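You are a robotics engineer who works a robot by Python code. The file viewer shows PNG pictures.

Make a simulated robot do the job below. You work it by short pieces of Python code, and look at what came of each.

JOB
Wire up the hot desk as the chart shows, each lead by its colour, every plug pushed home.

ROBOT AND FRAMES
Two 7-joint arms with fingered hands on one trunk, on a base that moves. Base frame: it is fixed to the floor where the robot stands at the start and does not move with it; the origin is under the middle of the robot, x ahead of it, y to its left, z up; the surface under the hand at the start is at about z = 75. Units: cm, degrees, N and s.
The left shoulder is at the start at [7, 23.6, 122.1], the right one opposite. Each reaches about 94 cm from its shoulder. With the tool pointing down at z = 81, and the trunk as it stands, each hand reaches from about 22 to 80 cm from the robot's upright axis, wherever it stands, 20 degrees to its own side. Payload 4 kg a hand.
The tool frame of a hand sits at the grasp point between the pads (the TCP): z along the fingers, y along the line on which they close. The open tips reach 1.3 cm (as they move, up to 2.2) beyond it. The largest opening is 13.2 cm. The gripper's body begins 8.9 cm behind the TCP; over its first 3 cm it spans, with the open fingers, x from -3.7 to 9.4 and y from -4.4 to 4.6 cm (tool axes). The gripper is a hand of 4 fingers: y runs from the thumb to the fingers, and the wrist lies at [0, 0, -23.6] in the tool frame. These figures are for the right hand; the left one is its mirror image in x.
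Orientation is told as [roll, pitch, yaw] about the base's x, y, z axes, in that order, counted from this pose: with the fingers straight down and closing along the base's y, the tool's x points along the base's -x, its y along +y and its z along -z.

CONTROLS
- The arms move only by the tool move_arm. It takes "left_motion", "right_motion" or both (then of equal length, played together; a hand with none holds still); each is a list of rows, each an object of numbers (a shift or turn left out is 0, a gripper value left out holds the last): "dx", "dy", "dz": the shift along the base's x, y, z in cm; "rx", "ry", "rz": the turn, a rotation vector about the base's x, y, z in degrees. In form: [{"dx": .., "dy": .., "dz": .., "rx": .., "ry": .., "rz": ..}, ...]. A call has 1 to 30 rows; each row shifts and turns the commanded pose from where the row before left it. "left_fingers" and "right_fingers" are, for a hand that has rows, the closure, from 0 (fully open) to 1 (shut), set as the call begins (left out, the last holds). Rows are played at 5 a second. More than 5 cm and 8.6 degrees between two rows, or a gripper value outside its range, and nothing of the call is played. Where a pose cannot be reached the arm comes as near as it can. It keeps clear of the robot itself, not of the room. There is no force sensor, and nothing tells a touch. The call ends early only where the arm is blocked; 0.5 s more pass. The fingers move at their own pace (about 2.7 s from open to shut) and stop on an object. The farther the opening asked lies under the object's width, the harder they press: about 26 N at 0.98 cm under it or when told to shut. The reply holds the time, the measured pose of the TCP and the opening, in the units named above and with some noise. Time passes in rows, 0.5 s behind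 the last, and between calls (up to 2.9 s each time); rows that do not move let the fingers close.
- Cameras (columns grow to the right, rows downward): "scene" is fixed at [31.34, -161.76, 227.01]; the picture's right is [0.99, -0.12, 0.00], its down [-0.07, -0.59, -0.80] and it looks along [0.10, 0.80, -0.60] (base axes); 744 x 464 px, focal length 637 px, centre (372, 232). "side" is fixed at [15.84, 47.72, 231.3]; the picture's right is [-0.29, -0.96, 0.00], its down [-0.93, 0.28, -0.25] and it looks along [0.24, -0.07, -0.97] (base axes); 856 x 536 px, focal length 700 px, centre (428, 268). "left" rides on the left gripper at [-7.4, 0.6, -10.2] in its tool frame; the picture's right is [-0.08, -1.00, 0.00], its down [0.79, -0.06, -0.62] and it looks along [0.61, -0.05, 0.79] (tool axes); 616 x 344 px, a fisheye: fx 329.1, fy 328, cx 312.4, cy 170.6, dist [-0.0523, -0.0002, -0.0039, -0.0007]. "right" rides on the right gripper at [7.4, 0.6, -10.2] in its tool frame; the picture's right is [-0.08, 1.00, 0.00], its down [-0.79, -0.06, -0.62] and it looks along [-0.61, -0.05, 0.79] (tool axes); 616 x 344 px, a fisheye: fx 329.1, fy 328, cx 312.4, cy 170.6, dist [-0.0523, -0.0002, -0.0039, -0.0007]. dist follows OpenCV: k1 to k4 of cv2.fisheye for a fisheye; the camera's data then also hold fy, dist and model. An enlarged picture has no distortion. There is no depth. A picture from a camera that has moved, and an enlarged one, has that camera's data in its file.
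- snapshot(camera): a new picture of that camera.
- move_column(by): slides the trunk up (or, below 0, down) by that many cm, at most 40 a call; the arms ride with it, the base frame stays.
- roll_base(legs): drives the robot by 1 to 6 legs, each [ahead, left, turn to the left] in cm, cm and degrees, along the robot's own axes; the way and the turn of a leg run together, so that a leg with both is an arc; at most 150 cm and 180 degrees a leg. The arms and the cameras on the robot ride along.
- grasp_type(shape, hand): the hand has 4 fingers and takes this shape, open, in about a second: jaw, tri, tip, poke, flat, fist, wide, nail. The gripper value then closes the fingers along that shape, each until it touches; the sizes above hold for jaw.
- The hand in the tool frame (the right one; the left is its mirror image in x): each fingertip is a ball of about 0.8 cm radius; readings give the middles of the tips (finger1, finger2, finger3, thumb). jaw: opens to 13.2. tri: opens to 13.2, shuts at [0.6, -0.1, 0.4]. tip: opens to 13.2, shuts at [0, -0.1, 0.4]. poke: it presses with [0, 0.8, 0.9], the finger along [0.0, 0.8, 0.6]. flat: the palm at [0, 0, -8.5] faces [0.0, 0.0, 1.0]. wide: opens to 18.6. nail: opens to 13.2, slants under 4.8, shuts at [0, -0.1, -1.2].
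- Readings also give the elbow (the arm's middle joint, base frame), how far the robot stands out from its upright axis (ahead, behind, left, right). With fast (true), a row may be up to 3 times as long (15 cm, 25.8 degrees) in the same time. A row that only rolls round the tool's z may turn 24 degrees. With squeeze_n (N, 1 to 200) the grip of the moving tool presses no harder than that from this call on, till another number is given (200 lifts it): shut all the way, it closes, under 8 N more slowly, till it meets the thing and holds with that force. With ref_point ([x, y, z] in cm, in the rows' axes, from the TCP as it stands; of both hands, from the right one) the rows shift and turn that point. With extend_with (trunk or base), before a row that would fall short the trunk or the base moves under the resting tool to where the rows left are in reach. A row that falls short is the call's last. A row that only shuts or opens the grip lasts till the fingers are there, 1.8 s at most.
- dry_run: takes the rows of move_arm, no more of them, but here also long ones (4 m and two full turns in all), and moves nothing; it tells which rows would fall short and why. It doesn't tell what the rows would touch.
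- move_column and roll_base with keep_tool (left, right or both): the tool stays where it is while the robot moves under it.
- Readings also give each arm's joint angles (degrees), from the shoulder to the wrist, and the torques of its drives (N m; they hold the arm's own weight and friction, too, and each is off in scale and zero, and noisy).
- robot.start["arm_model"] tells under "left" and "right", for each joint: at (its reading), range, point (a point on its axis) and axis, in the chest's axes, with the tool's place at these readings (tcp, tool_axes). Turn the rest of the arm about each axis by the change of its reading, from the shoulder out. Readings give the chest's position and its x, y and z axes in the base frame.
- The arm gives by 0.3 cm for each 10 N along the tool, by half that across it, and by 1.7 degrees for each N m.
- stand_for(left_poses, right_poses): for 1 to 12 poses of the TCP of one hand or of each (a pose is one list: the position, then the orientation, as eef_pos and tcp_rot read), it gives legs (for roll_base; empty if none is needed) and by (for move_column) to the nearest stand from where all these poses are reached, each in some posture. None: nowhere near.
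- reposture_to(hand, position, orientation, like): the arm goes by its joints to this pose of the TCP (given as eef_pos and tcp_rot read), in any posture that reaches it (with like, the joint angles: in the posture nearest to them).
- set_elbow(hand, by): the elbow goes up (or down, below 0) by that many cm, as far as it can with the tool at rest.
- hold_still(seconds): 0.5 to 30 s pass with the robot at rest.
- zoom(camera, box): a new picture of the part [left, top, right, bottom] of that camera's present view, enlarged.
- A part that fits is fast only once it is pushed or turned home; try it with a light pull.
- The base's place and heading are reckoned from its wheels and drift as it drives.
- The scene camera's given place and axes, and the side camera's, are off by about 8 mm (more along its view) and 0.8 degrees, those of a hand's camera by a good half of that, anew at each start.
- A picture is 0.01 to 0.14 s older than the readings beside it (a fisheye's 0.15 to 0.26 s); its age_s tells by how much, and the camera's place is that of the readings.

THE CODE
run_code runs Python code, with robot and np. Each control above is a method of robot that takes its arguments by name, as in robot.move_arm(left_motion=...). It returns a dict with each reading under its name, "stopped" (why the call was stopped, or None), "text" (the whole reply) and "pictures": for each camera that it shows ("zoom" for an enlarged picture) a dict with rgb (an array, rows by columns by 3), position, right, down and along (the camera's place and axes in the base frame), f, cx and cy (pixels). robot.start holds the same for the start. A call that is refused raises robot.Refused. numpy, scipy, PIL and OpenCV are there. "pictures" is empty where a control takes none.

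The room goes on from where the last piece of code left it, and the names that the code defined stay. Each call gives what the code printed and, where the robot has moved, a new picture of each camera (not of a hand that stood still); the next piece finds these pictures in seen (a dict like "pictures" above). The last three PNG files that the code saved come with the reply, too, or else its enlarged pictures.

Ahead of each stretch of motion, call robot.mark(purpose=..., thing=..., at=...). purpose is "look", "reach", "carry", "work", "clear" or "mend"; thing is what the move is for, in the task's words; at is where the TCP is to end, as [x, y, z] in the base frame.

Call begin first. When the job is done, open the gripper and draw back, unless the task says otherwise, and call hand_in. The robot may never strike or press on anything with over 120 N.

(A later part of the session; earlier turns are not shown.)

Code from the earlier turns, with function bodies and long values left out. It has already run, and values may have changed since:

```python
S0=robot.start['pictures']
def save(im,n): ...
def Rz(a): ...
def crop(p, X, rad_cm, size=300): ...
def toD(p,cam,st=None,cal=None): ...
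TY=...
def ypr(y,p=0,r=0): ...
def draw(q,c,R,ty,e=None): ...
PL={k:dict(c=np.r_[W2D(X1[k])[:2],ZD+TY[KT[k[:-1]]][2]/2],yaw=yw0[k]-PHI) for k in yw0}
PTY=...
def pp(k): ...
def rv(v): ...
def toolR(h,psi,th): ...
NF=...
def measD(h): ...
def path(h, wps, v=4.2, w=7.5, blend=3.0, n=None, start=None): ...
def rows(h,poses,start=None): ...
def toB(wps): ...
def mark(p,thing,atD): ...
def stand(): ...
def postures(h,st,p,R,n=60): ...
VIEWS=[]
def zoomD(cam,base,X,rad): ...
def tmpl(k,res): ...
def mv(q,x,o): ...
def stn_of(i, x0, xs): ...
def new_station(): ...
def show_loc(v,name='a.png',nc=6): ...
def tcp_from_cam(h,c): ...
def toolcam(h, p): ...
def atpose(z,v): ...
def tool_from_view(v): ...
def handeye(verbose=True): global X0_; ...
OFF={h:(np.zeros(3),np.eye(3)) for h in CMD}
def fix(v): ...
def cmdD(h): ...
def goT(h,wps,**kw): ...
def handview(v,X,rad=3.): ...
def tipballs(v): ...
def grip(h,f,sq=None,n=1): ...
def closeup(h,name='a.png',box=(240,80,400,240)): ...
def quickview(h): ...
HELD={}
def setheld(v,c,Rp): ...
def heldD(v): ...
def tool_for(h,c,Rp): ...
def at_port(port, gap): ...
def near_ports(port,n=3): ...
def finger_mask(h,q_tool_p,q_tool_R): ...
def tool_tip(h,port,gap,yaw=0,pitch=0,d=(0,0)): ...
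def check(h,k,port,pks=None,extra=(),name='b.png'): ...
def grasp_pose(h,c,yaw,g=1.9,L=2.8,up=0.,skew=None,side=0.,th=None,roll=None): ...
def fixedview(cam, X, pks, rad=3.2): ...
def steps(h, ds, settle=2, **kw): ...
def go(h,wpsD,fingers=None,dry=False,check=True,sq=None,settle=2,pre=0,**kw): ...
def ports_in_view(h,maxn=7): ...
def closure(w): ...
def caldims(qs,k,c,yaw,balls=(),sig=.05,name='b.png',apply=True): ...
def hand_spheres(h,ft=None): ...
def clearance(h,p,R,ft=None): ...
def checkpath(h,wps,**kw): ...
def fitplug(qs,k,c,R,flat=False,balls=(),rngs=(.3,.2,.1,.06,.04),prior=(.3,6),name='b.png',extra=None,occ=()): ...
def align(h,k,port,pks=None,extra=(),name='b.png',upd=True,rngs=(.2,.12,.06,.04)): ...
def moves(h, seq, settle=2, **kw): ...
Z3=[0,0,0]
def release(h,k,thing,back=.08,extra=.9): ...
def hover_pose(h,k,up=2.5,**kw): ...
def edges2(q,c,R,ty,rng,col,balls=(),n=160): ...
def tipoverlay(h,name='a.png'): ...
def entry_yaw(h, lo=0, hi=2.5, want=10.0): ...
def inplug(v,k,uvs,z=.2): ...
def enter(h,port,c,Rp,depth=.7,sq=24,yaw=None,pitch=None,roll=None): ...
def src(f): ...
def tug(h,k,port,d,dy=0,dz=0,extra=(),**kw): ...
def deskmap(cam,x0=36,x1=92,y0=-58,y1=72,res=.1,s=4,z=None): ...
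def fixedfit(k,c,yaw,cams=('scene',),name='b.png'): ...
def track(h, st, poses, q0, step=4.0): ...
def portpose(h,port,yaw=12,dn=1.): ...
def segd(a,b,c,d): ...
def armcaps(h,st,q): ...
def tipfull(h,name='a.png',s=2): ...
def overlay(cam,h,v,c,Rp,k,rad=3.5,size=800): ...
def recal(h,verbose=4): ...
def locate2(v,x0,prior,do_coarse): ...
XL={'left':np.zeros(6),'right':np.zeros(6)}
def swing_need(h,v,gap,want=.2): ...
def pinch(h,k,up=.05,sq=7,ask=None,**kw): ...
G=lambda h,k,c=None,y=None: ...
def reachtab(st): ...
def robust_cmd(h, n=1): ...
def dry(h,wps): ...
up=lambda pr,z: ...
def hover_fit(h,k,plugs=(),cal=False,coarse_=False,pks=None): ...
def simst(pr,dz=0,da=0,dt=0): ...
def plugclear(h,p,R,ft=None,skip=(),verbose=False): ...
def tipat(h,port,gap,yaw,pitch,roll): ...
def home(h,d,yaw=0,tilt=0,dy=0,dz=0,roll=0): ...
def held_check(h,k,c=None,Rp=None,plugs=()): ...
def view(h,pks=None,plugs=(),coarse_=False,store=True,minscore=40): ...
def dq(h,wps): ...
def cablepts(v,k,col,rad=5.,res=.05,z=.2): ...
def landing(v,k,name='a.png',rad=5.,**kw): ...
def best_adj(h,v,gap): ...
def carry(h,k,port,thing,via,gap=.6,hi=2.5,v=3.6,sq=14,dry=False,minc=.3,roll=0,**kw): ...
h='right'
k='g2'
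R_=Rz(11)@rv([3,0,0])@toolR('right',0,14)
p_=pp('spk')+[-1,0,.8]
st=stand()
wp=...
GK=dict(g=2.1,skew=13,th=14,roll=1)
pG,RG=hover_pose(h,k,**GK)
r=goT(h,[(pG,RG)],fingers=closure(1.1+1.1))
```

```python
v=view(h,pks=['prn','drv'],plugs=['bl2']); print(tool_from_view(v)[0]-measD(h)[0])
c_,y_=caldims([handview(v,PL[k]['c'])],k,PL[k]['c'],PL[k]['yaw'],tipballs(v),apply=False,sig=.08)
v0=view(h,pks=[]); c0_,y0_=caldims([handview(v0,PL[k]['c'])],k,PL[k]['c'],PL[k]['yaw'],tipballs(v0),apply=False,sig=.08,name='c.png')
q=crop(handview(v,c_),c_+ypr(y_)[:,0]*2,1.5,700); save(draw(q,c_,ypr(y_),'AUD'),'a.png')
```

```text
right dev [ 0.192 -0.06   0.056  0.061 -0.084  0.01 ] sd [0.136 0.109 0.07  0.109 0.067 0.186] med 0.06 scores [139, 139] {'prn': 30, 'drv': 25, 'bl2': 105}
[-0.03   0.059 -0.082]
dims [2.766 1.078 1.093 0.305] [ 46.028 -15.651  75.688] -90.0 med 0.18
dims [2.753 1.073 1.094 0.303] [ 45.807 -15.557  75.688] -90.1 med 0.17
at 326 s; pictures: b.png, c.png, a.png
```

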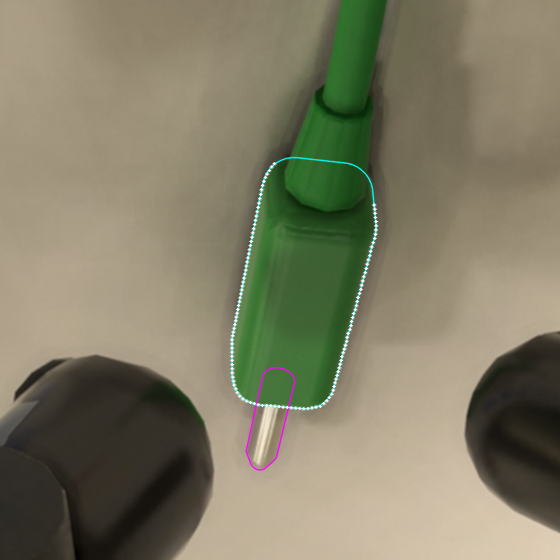

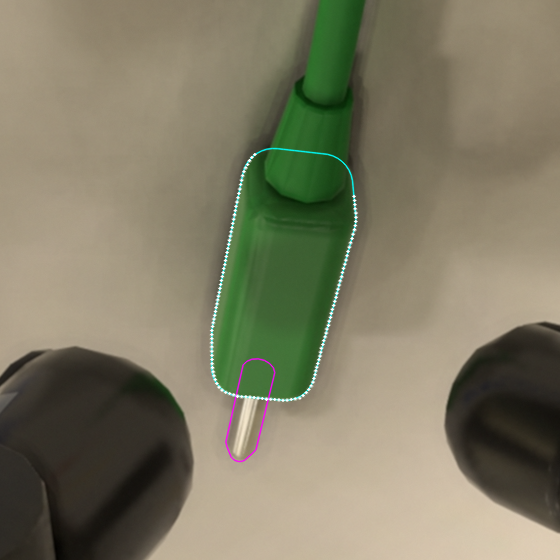

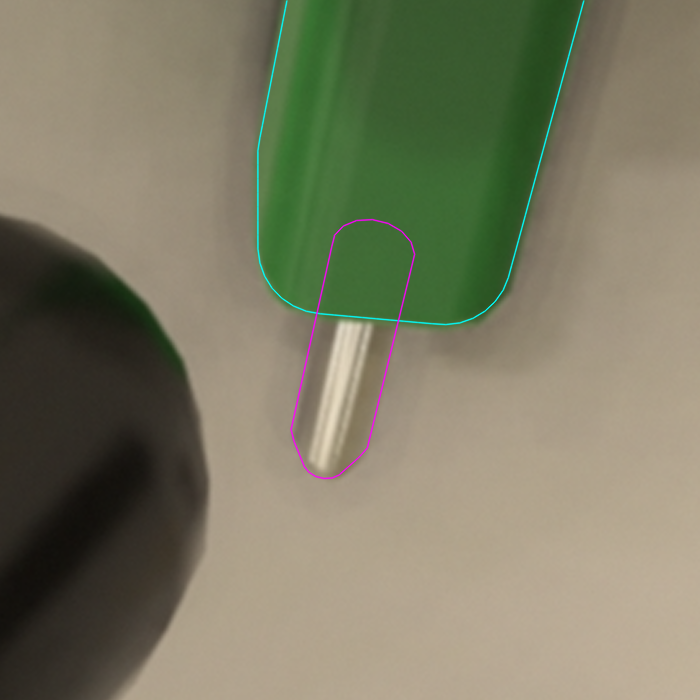

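```python
TY['AUD'][:4]=[2.768,1.08,1.095,.305]; PL[k]=dict(c=c_,yaw=y_); fix(v)
o=pinch(h,k,up=.03,ask=.5,**GK)
if o: v,c,Rp=o; save(overlay('scene',h,v,c,Rp,k,size=600),'a.png')
```

```text
right t 327.7 D [ 46.094 -14.885  76.617] meas-cmd(D) [-0.013 -0.18   0.037] [-0.18  0.16  0.27] w 2.3 q [-5.5, 45.1, -64.4, 116.6, -45.4, -82.6, 106.4] chest z 139.79
   elbow [ 39. -40. 114.]
right t 328.4 D [ 45.985 -14.863  76.777] meas-cmd(D) [-0.122 -0.158  0.197] [-0.27  0.54  0.27] w 1.21 q [-6.4, 44.9, -63.3, 116.8, -45.9, -82.7, 105.9] chest z 139.78
[[2.35, 9.94, -1.0], [-0.03, 1.18, 0.45], [-2.31, 10.28, -1.14], [0.0, -1.72, 0.26]] [2.49, 4.02, 2.37, 3.87, 0.73, 0.57, -0.01]
[[2.25, 9.54, -0.62], [-0.01, 0.93, 0.35], [-2.33, 9.95, -0.86], [0.04, -1.52, 0.29]] 1.14
hand - cmd [-0.073  0.064  0.143] tips over desk [1.64, 1.16, 2.98, 1.19]
plug g2 [ 45.997 -15.556  75.594] ypr [-87.2   0.4  -0.5] sd [0.03 0.15 0.13 1.93 2.93 0.7 ] n [65] med [0.003]
in tool [-0.497 -0.216  1.19 ] rel ypr [-10.7   9.   -2.7]
tips in plug [array([-0.88,  0.99,  0.71]), array([-0.45, -1.42,  0.54])]
at 329 s; pictures: scene, right, side, b.png, a.png
```

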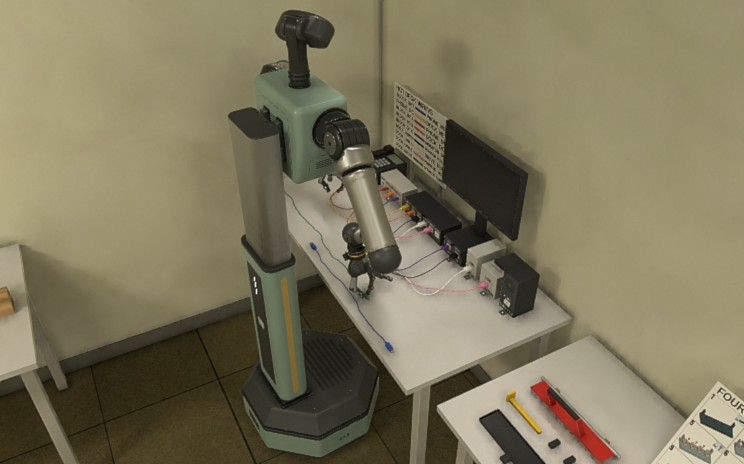

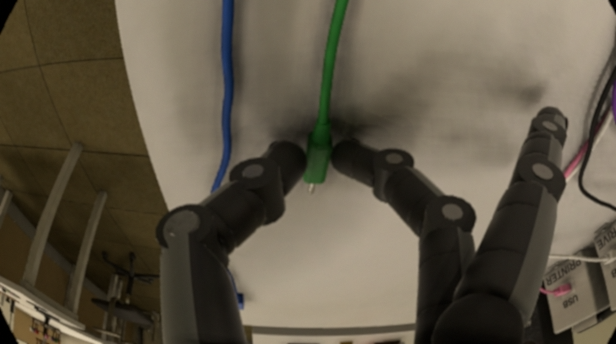

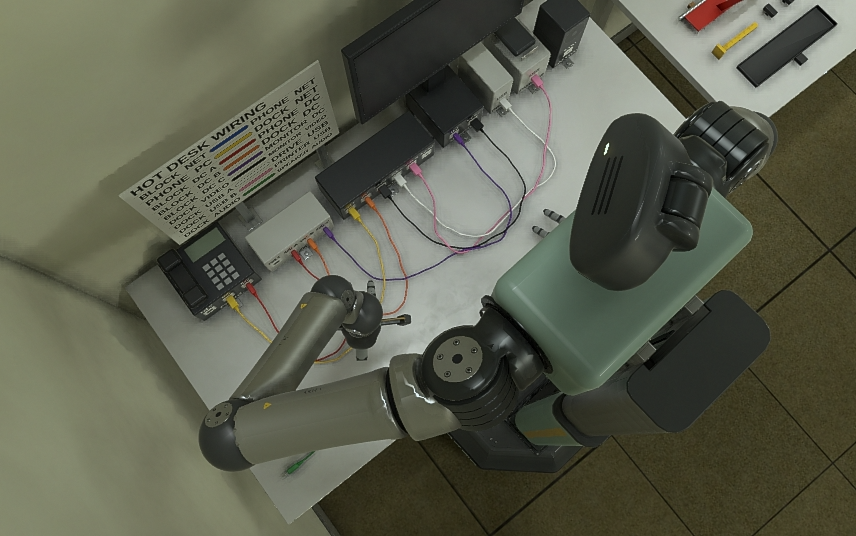

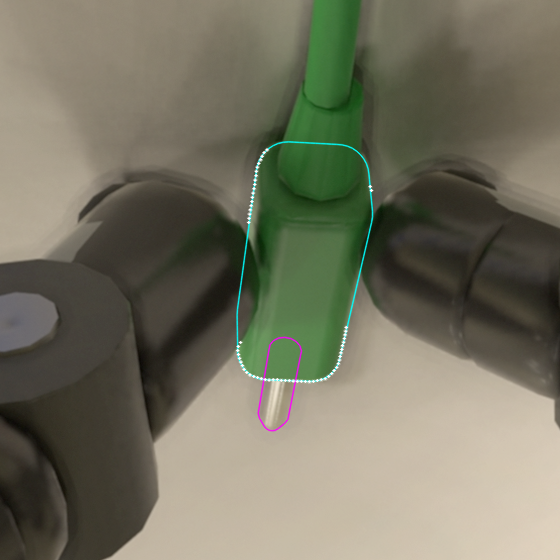

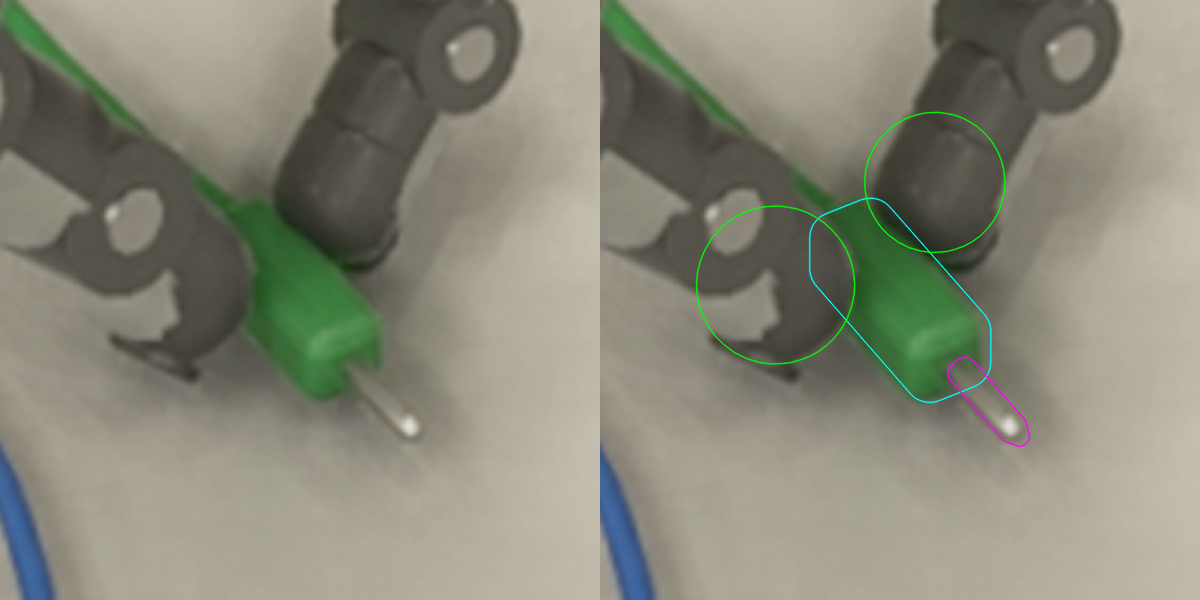

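```python
port='spk'
a,B=HELD[h]; HELD[h]=(a+[.06,0,-.1],B)
r=carry(h,k,port,'green lead: plug to SPEAKER AUDIO',via=[(46.1,-16.5,78.3,-87),(48.5,-31,79.8,-75),(58,-44,80.5,-45),(70,-46.5,80.5,-8),(77.8,-44.8,79.8,1)],pre=3,v=4.0)
if r: v,c,Rp=align(h,k,port,extra=['scene']); VIEWS.append(v); plugclear(h,*tool_from_view(v),verbose=True)
```

```text
plug clearance [12.86 11.64 10.46  7.53  4.22  2.02  1.42]
clearance [27.3 27.1 26.6 26.  25.5 24.4 22.7 21.2 19.8 18.4 17.2 16.  14.9 13.8 12.7  9.8  6.2  3.9  2.9]
right t 334.5 D [ 80.346 -44.617  80.265] meas-cmd(D) [ 0.137 -0.093 -0.106] [ 0.24 -0.04  0.51] w 0.85 q [37.3, 70.4, -76.0, 76.3, -36.3, -4.1, -6.5] chest z 139.78
   elbow [ 51. -49. 129.]
right dev [-0.136 -0.004 -0.033 -0.025 -0.002 -0.009] sd [0.08  0.049 0.064 0.105 0.194 0.162] med 0.11 scores [41, 42, 22] {'spk': 37, 'drv': 25}
hand - cmd [ 0.03  -0.131 -0.132]
plug g2 [ 80.931 -44.836  79.21 ] ypr [4.6 0.9 1.5] sd [0.06 0.01 0.04 2.43 1.45 0.52] n [67, 35] med [0.003, 0.019]
in tool [-0.423 -0.216  1.075] rel ypr [-6.4 10.4 -0.9]
TIP - PORT [-0.592  0.099 -0.164]  front-face gap 1.988  hand clearance 2.52
tips in plug [array([-0.67,  1.14,  0.44]), array([-0.46, -1.36,  0.47])] [0.43, -0.01]
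{}
at 335 s; pictures: scene, right, side, b.png
```

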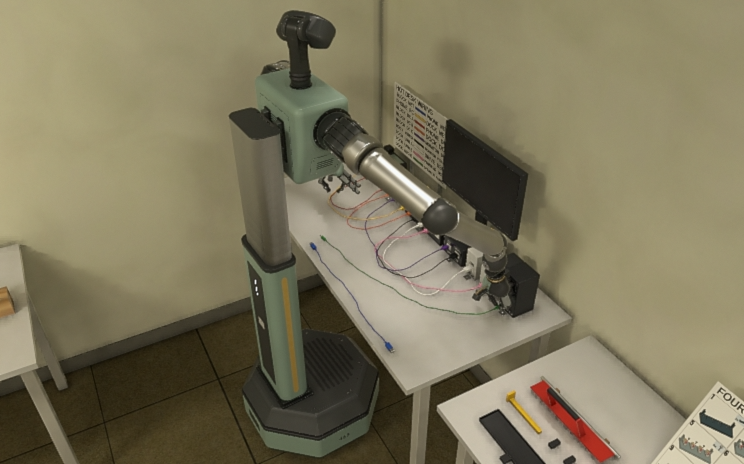

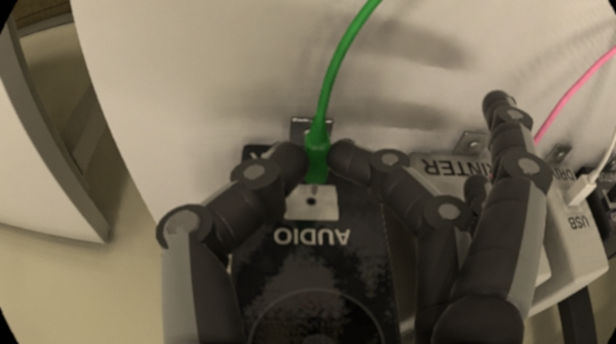

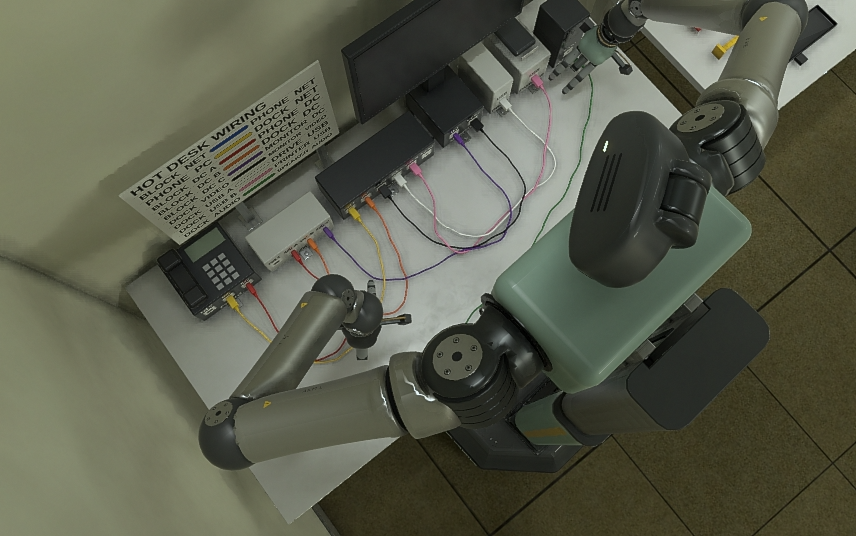

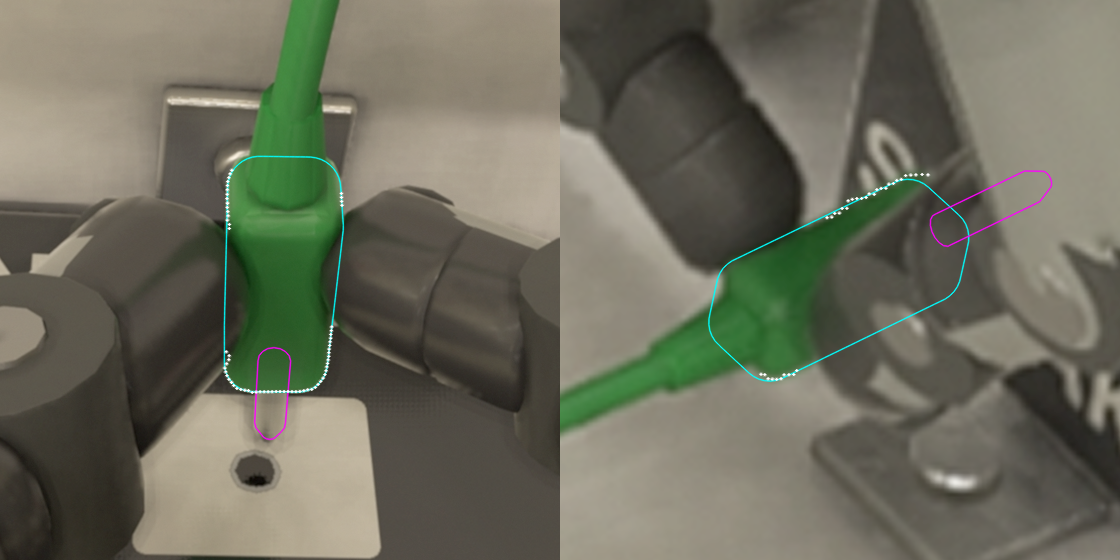

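```python
mark('work','green lead: push the plug into SPEAKER AUDIO',cmdD(h)[0]+[2,0,.15])
c=c+[0,-.02,0]; setheld(v,c,Rp)
enter(h,port,c,Rp,depth=.8,yaw=1.5,pitch=0,roll=1.5)
v,c,Rp=align(h,k,port,upd=False,extra=['scene']); best_adj(h,v,NF-(c+Rp[:,0]*1.4)[0])
```

```text
in tool [-0.42  -0.236  1.074] rel ypr [-6.4 10.4 -0.9]
right t 336.6 D [ 81.339 -44.692  80.395] meas-cmd(D) [-0.244 -0.277 -0.082] [ 0.34  0.29 -0.03] w 0.84 q [37.5, 69.4, -75.0, 75.5, -36.6, -5.3, -3.5] chest z 139.73
right dev [-0.049 -0.045 -0.029  0.005 -0.017 -0.013] sd [0.076 0.047 0.064 0.108 0.204 0.155] med 0.15 scores [40, 40, 40] {'spk': 32, 'prn': 12, 'drv': 23}
hand - cmd [-0.297 -0.015  0.154]
plug g2 [ 81.911 -44.764  79.471] ypr [1.  2.5 1.7] sd [0.06 0.01 0.04 2.58 1.17 0.52] n [53, 25] med [0.002, 0.017]
in tool [-0.327 -0.184  1.056] rel ypr [-6.7 12.5 -0.9]
TIP - PORT [ 0.394 -0.005  0.022]  front-face gap 1.005  hand clearance 0.96
tips in plug [array([-0.57,  1.06,  0.46]), array([-0.37, -1.14,  0.52])] [1.83, 0.08]
tilt 0 [(0, -0.17), (1, -0.03), (2, 0.12), (3, 0.26), (4, 0.4), (6, 0.67)]
tilt 2 [(0, -0.13), (1, 0.01), (2, 0.15), (3, 0.29), (4, 0.44), (6, 0.67)]
tilt 4 [(0, -0.1), (1, 0.04), (2, 0.19), (3, 0.33), (4, 0.47), (6, 0.68)]
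at 337 s; pictures: scene, right, side, b.png
```

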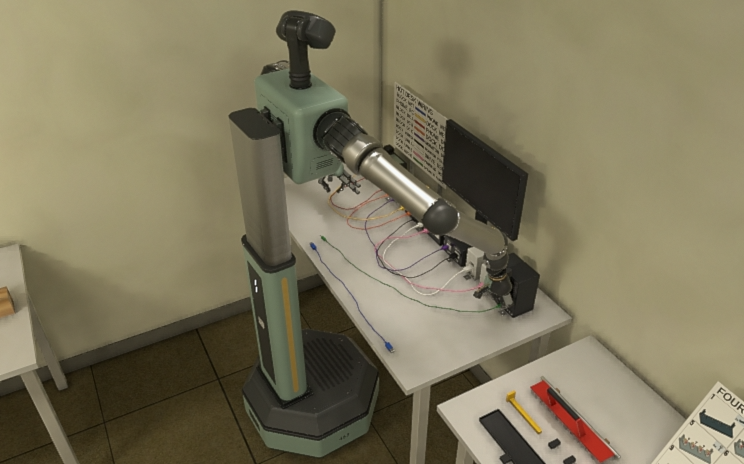

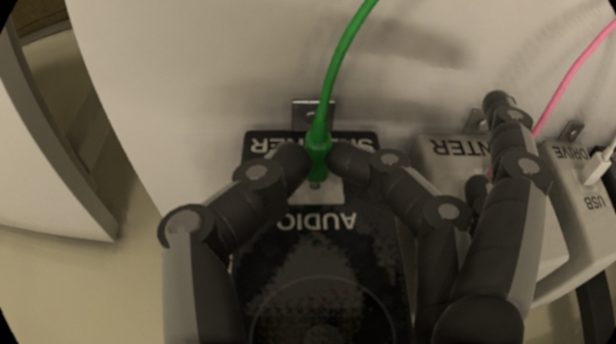

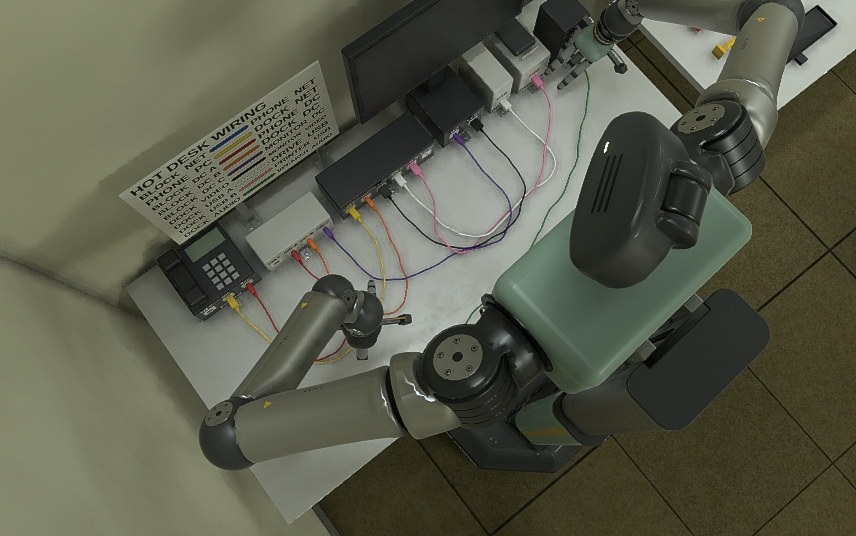

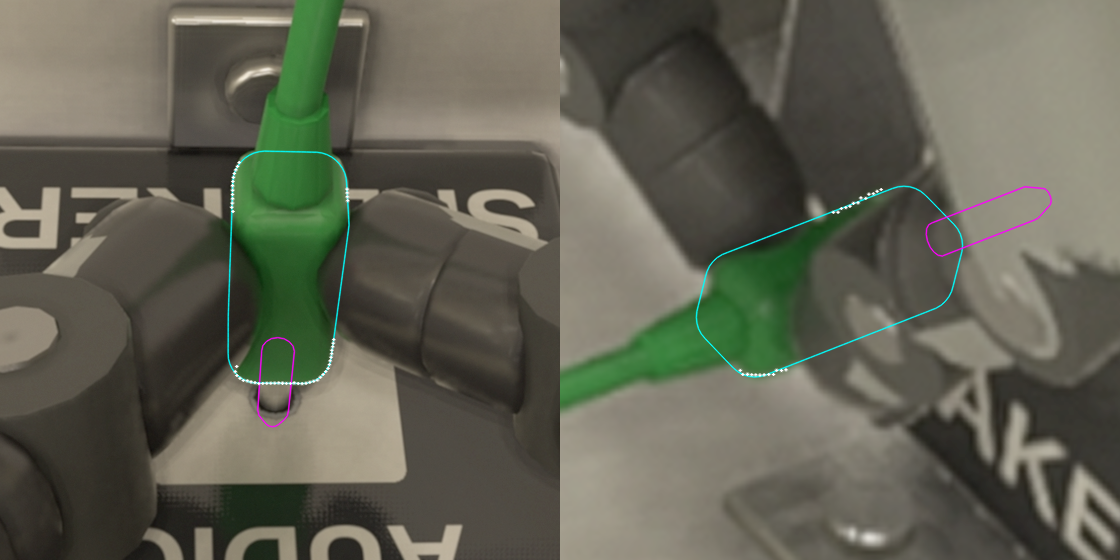

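```python
home(h,1.05,yaw=3.5,dy=.08,dz=-.1)
v,c,Rp=align(h,k,port,upd=False,extra=['scene'])
```

```text
right t 338.2 D [ 82.192 -44.689  80.366] meas-cmd(D) [-0.431 -0.345 -0.011] [-0.11  0.53 -0.13] w 0.93 q [39.0, 67.8, -75.4, 72.5, -38.0, -3.9, -7.7] chest z 139.73
[[2.28, 7.8, 0.37], [-0.04, 0.93, 0.47], [-2.29, 7.75, 0.29], [-0.01, -1.28, 0.24]] [16.44, 10.16, 9.06, 1.34, 3.15, 0.48, -0.22]
right dev [-0.207 -0.119 -0.009 -0.021 -0.001  0.025] sd [0.088 0.05  0.066 0.123 0.193 0.181] med 0.12 scores [42, 42, 42] {'spk': 27, 'prn': 9, 'drv': 25}
hand - cmd [-0.628 -0.156  0.093]
plug g2 [ 82.607 -44.789  79.358] ypr [ 1.9  0.8 -0.5] sd [0.06 0.01 0.04 3.04 1.46 0.7 ] n [50, 31] med [0.003, 0.013]
in tool [-0.328 -0.167  1.007] rel ypr [-9.1 10.5 -3.1]
TIP - PORT [ 1.091  0.017 -0.008]  front-face gap 0.308  hand clearance 0.73
tips in plug [array([-0.59,  1.01,  0.46]), array([-0.29, -1.18,  0.45])] [3.15, 0.48]
at 338 s; pictures: scene, right, side, b.png
```

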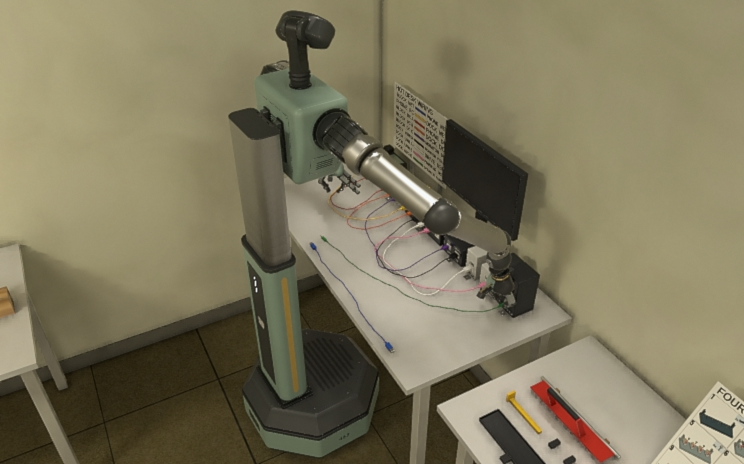

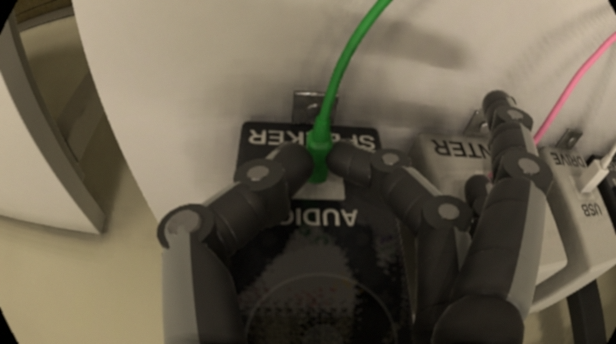

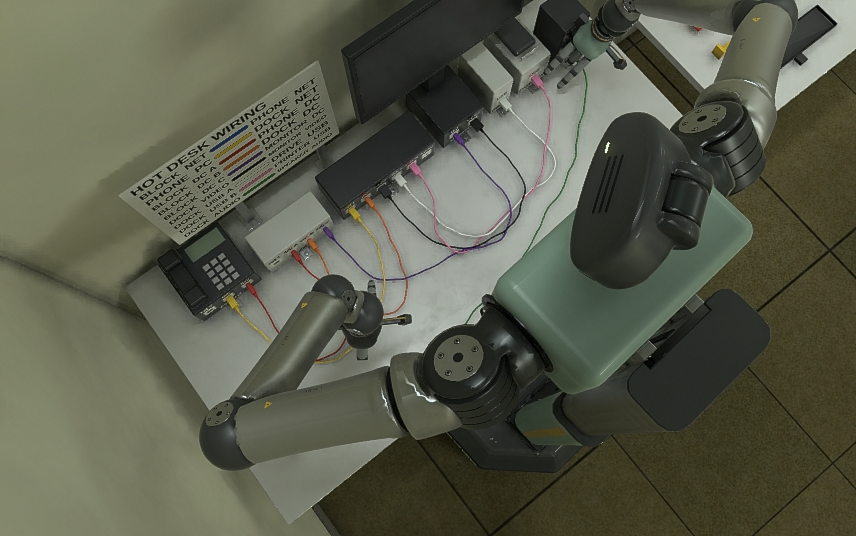

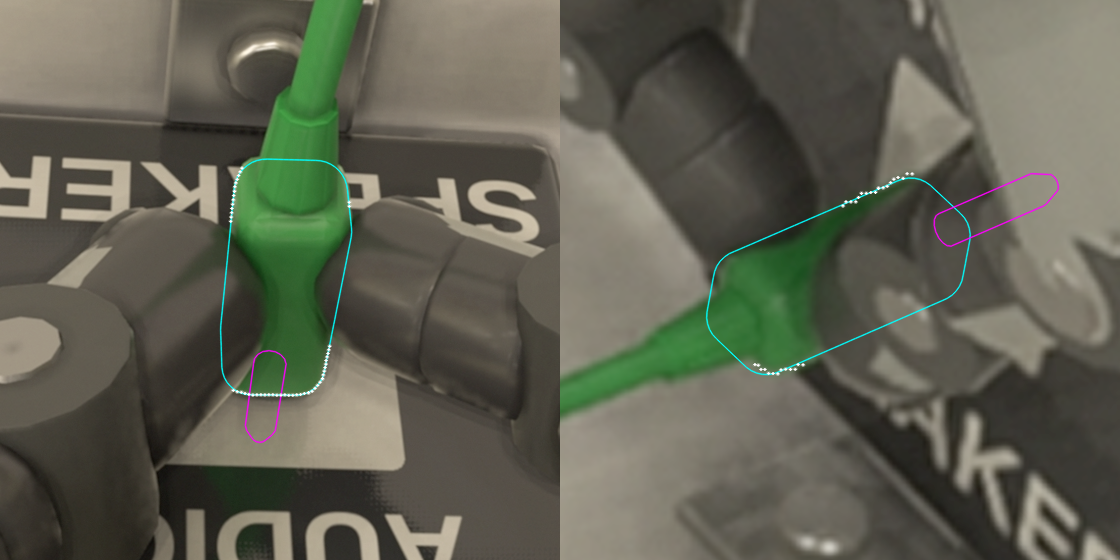

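```python
home(h,.72,dy=.1)
v,c,Rp=align(h,k,port,upd=False,extra=['scene'])
```

```text
right t 339.2 D [ 82.452 -44.578  80.306] meas-cmd(D) [-0.891 -0.334 -0.071] [-0.09  0.95 -0.1 ] w 0.96 q [39.7, 66.9, -75.4, 71.1, -39.1, -3.7, -8.1] chest z 139.65
[[2.28, 7.8, 0.37], [-0.04, 0.93, 0.47], [-2.29, 7.75, 0.29], [-0.01, -1.28, 0.24]] [22.19, 8.52, 12.4, 0.5, 5.91, 0.25, -0.27]
right dev [-0.138  0.017 -0.038  0.034 -0.028 -0.115] sd [0.116 0.059 0.083 0.166 0.229 0.239] med 0.13 scores [37, 37, 37] {'spk': 15, 'prn': 13, 'drv': 25}
hand - cmd [-1.08  -0.265  0.149]
plug g2 [ 82.824 -44.782  79.393] ypr [ 1.3  0.7 -0.7] sd [0.06 0.01 0.04 3.22 1.42 0.87] n [49, 28] med [0.003, 0.015]
in tool [-0.286 -0.14   1.014] rel ypr [-9.6 10.  -3.3]
TIP - PORT [ 1.309 -0.007  0.028]  front-face gap 0.09  hand clearance 0.43
tips in plug [array([-0.55,  0.98,  0.49]), array([-0.23, -1.21,  0.47])] [5.91, 0.25]
at 339 s; pictures: scene, side, b.png
```

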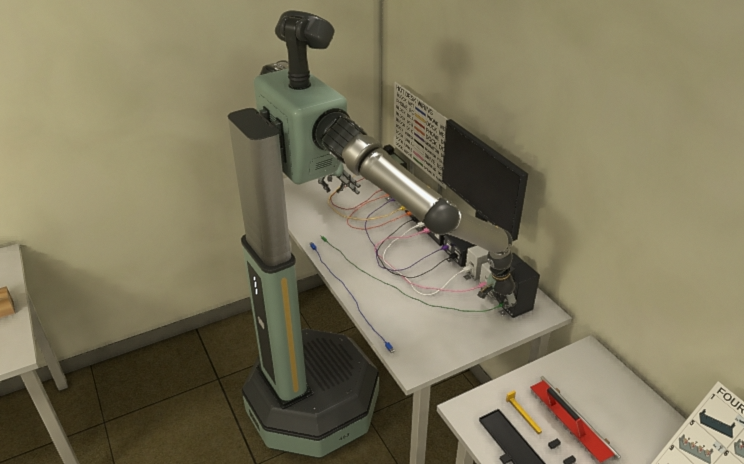

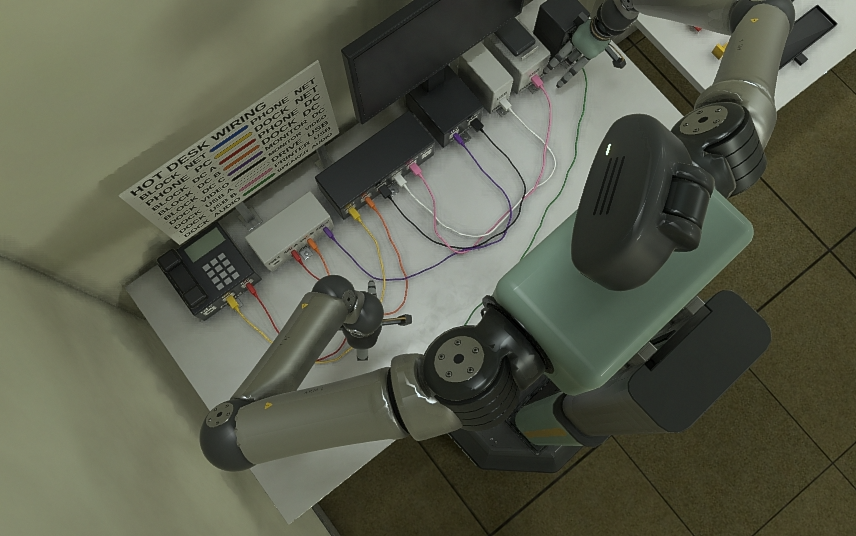

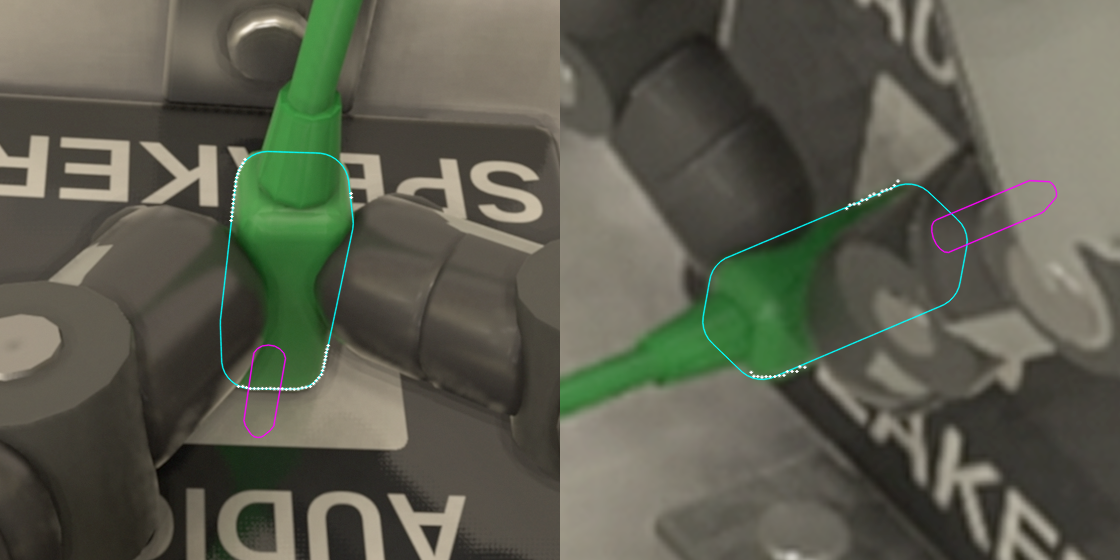

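```python
def seated(v,k,port,c,Rp,qs=None,name=None):
    P_=pp(port)
    def ex(c,R):
        m=c+R[:,0]*(NF-c[0])/R[0,0]; return np.tile((m-P_)[1:]/.02,10)
    c2,R2=fitplug(qs or [handview(v,c)],k,c,Rp,balls=tipballs(v) if v else (),rngs=(.1,.06,.04),extra=ex,name=name,prior=(.15,3))
    g=NF-(c2+R2[:,0]*TY[PTY[port]][0]/2)[0]; print('seated gap',round(g,3)); return g
seated(v,k,port,c,Rp)
moves(h,[([.17,0,0],Z3)])
v,c,Rp=align(h,k,port,upd=False,extra=['scene']); seated(v,k,port,c,Rp)
```

```text
plug g2 [ 82.882 -44.772  79.357] ypr [2.3 1.1 1.9] sd [0.03 0.01 0.05 2.94 2.04 0.53] n [50] med [0.005]
seated gap 0.05
right t 339.9 D [ 82.483 -44.58   80.306] meas-cmd(D) [-1.029 -0.335 -0.071] [-0.15  1.24 -0.1 ] w 0.96 q [39.9, 66.7, -75.4, 70.8, -39.5, -3.6, -8.2] chest z 139.65
[[2.28, 7.8, 0.37], [-0.04, 0.93, 0.47], [-2.29, 7.75, 0.29], [-0.01, -1.28, 0.24]] [23.44, 8.06, 13.54, 0.67, 6.84, 0.17, -0.29]
right dev [-0.155 -0.103 -0.01   0.091 -0.011 -0.072] sd [0.15  0.084 0.104 0.232 0.199 0.334] med 0.14 scores [35, 35, 36] {'spk': 15, 'prn': 13, 'drv': 25}
hand - cmd [-1.176 -0.267  0.105]
plug g2 [ 82.816 -44.781  79.399] ypr [ 1.1  0.8 -0.6] sd [0.05 0.01 0.04 2.97 1.23 0.72] n [50, 29] med [0.003, 0.015]
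in tool [-0.224 -0.123  0.944] rel ypr [-9.9  9.9 -3.3]
TIP - PORT [ 1.302 -0.016  0.031]  front-face gap 0.098  hand clearance 0.37
tips in plug [array([-0.47,  0.98,  0.44]), array([-0.14, -1.21,  0.42])] [6.84, 0.17]
plug g2 [ 82.876 -44.77   79.365] ypr [2.2 1.4 1.9] sd [0.03 0.02 0.05 3.38 2.16 0.57] n [49] med [0.006]
seated gap 0.056
at 340 s; pictures: scene, side, b.png
```

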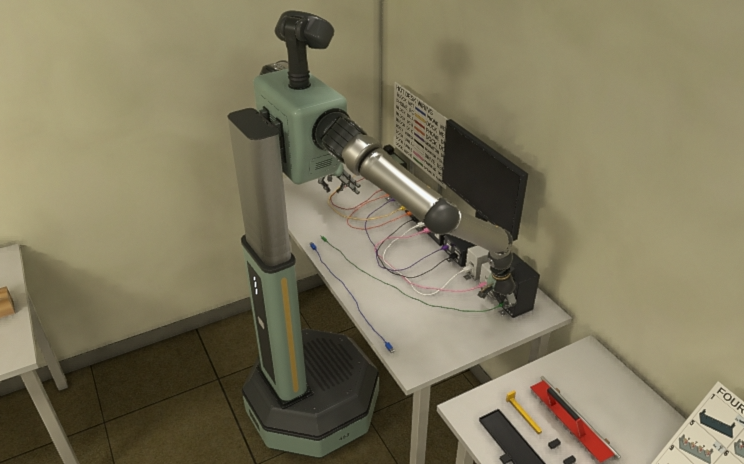

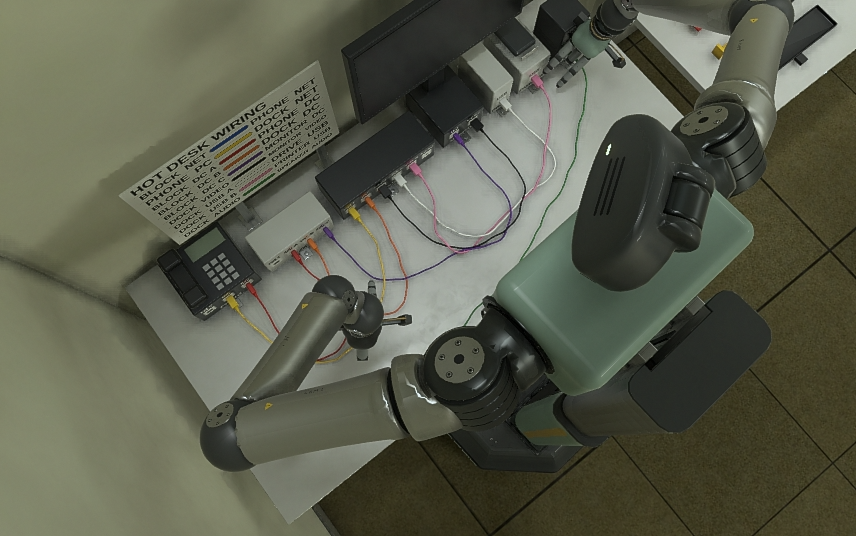

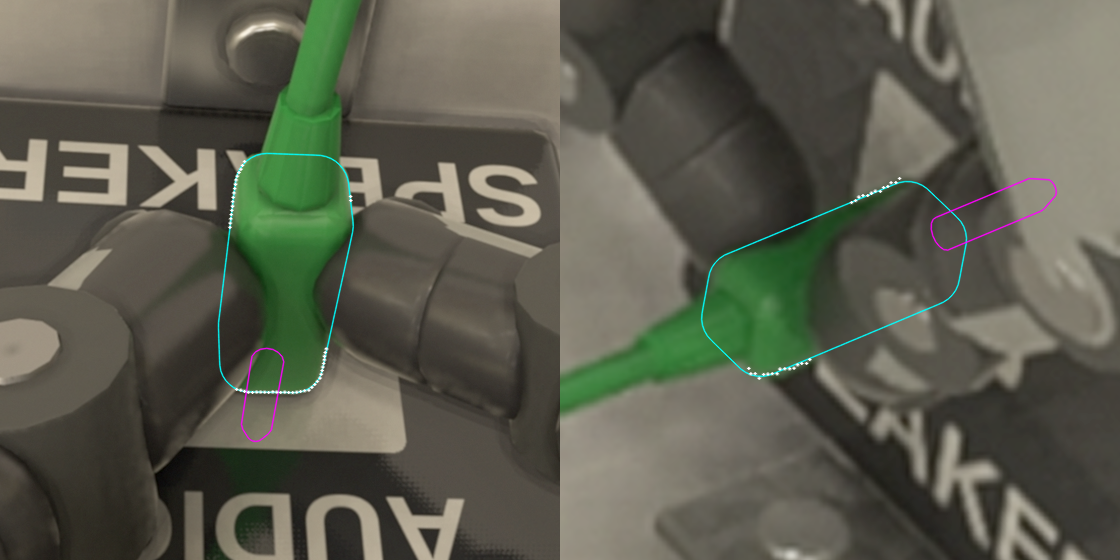

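```python
gap,pull=tug(h,k,port,1.45,dy=-.18,dz=.03,extra=['scene']); print(gap,pull)
a,Pside=deskmap('side'); b,Pscene=deskmap('scene'); save(np.vstack([a,b]),'a.png')
```

```text
right t 341.0 D [ 82.299 -44.528  80.456] meas-cmd(D) [ 0.237 -0.103  0.049] [ 0.18 -0.02 -0.08] w 0.96 q [38.4, 68.4, -75.1, 73.5, -37.3, -4.1, -7.5] chest z 139.63
[[2.28, 7.8, 0.37], [-0.04, 0.93, 0.47], [-2.29, 7.75, 0.29], [-0.01, -1.28, 0.24]] [11.58, 11.81, 6.41, 1.09, 0.64, 0.75, -0.25]
right dev [-0.149 -0.078  0.052 -0.129 -0.027 -0.012] sd [0.093 0.075 0.074 0.146 0.229 0.198] med 0.2 scores [30, 30, 31] {'spk': 18, 'prn': 11, 'drv': 25}
hand - cmd [ 0.07  -0.088  0.182]
plug g2 [ 82.671 -44.839  79.529] ypr [0.7 2.3 0.3] sd [0.08 0.01 0.06 3.21 1.49 0.8 ] n [48, 24] med [0.003, 0.028]
in tool [-0.261 -0.188  0.937] rel ypr [-10.3  12.3  -2.6]
TIP - PORT [ 1.155 -0.09   0.086]  front-face gap 0.244  hand clearance 0.58
tips in plug [array([-0.54,  1.04,  0.38]), array([-0.2 , -1.15,  0.41])] [0.64, 0.75]
0.24388110156665732 0.06999308266762228
at 341 s; pictures: scene, side, c.png, a.png
```

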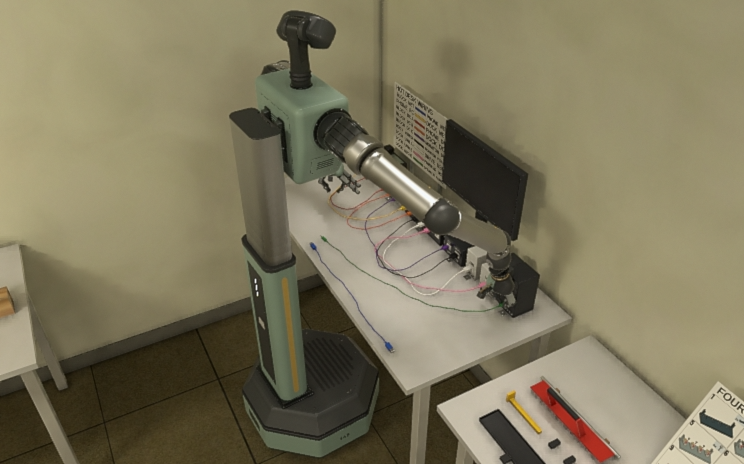

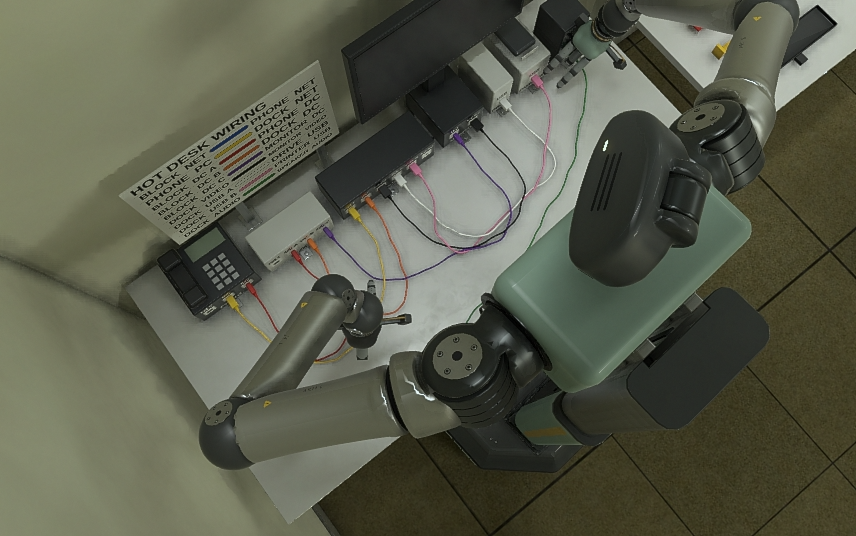

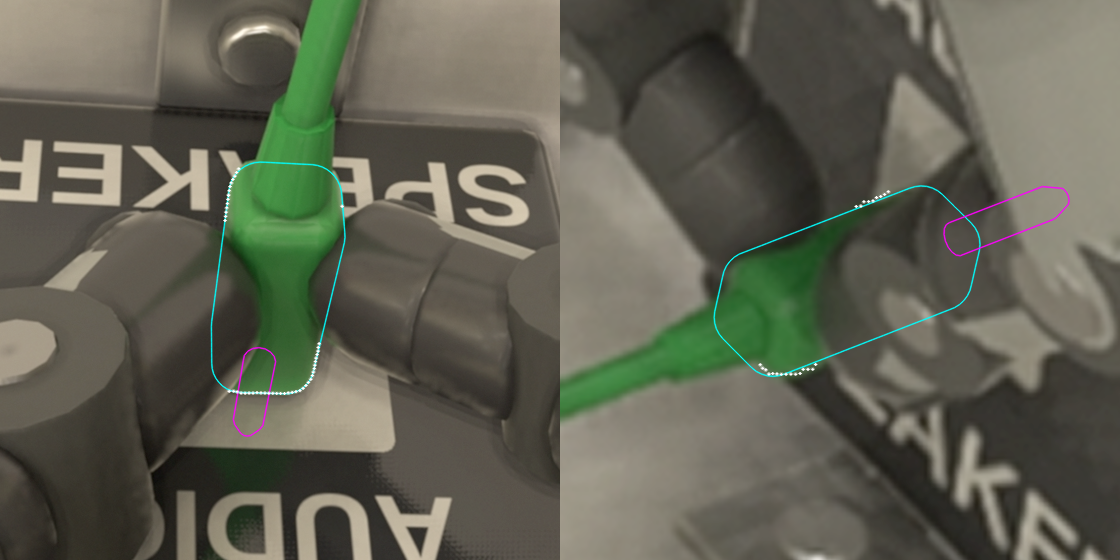

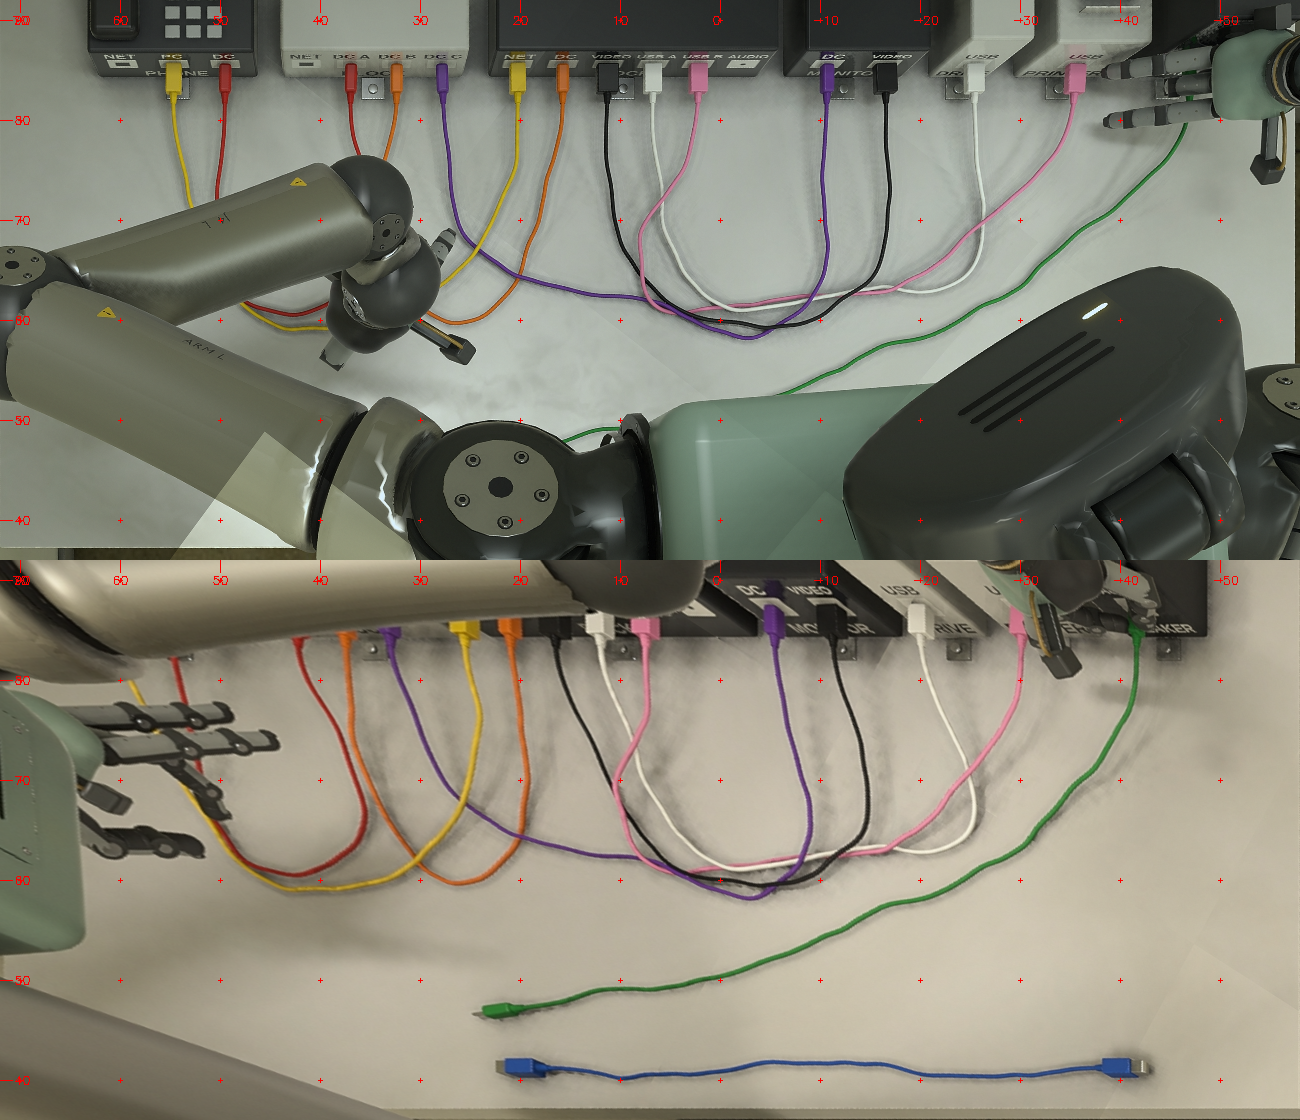

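```python
for i in range(2):
    v=view(h); c,Rp=heldD(v); c=pp(port)-[1.45,0,0]; seated(v,k,port,c,ypr(1,0,0),name='b.png')
print(tool_from_view(v)[0]-cmdD(h)[0])
q=toD(zoomD('side',S0['side'],pp(port),4),'side'); save(crop(q,pp(port)-[1,0,0],3.5,600)['rgb'],'a.png')
```

```text
right dev [-0.125 -0.03   0.039 -0.14  -0.023 -0.018] sd [0.089 0.052 0.07  0.133 0.216 0.181] med 0.14 scores [30, 30, 36] {'spk': 19, 'prn': 11, 'drv': 25}
plug g2 [ 82.89  -44.759  79.354] ypr [1.8 1.  2.5] sd [0.04 0.02 0.06 3.11 2.33 0.63] n [50] med [0.007]
seated gap 0.041
right dev [-0.125 -0.03   0.039 -0.141 -0.023 -0.017] sd [0.089 0.052 0.069 0.132 0.216 0.179] med 0.14 scores [29, 29, 36] {'spk': 19, 'prn': 12, 'drv': 25}
plug g2 [ 82.892 -44.758  79.35 ] ypr [1.7 0.9 2.3] sd [0.04 0.01 0.06 2.85 2.25 0.6 ] n [50] med [0.006]
seated gap 0.039
[ 0.094 -0.043  0.167]
at 341 s; pictures: b.png, a.png
```

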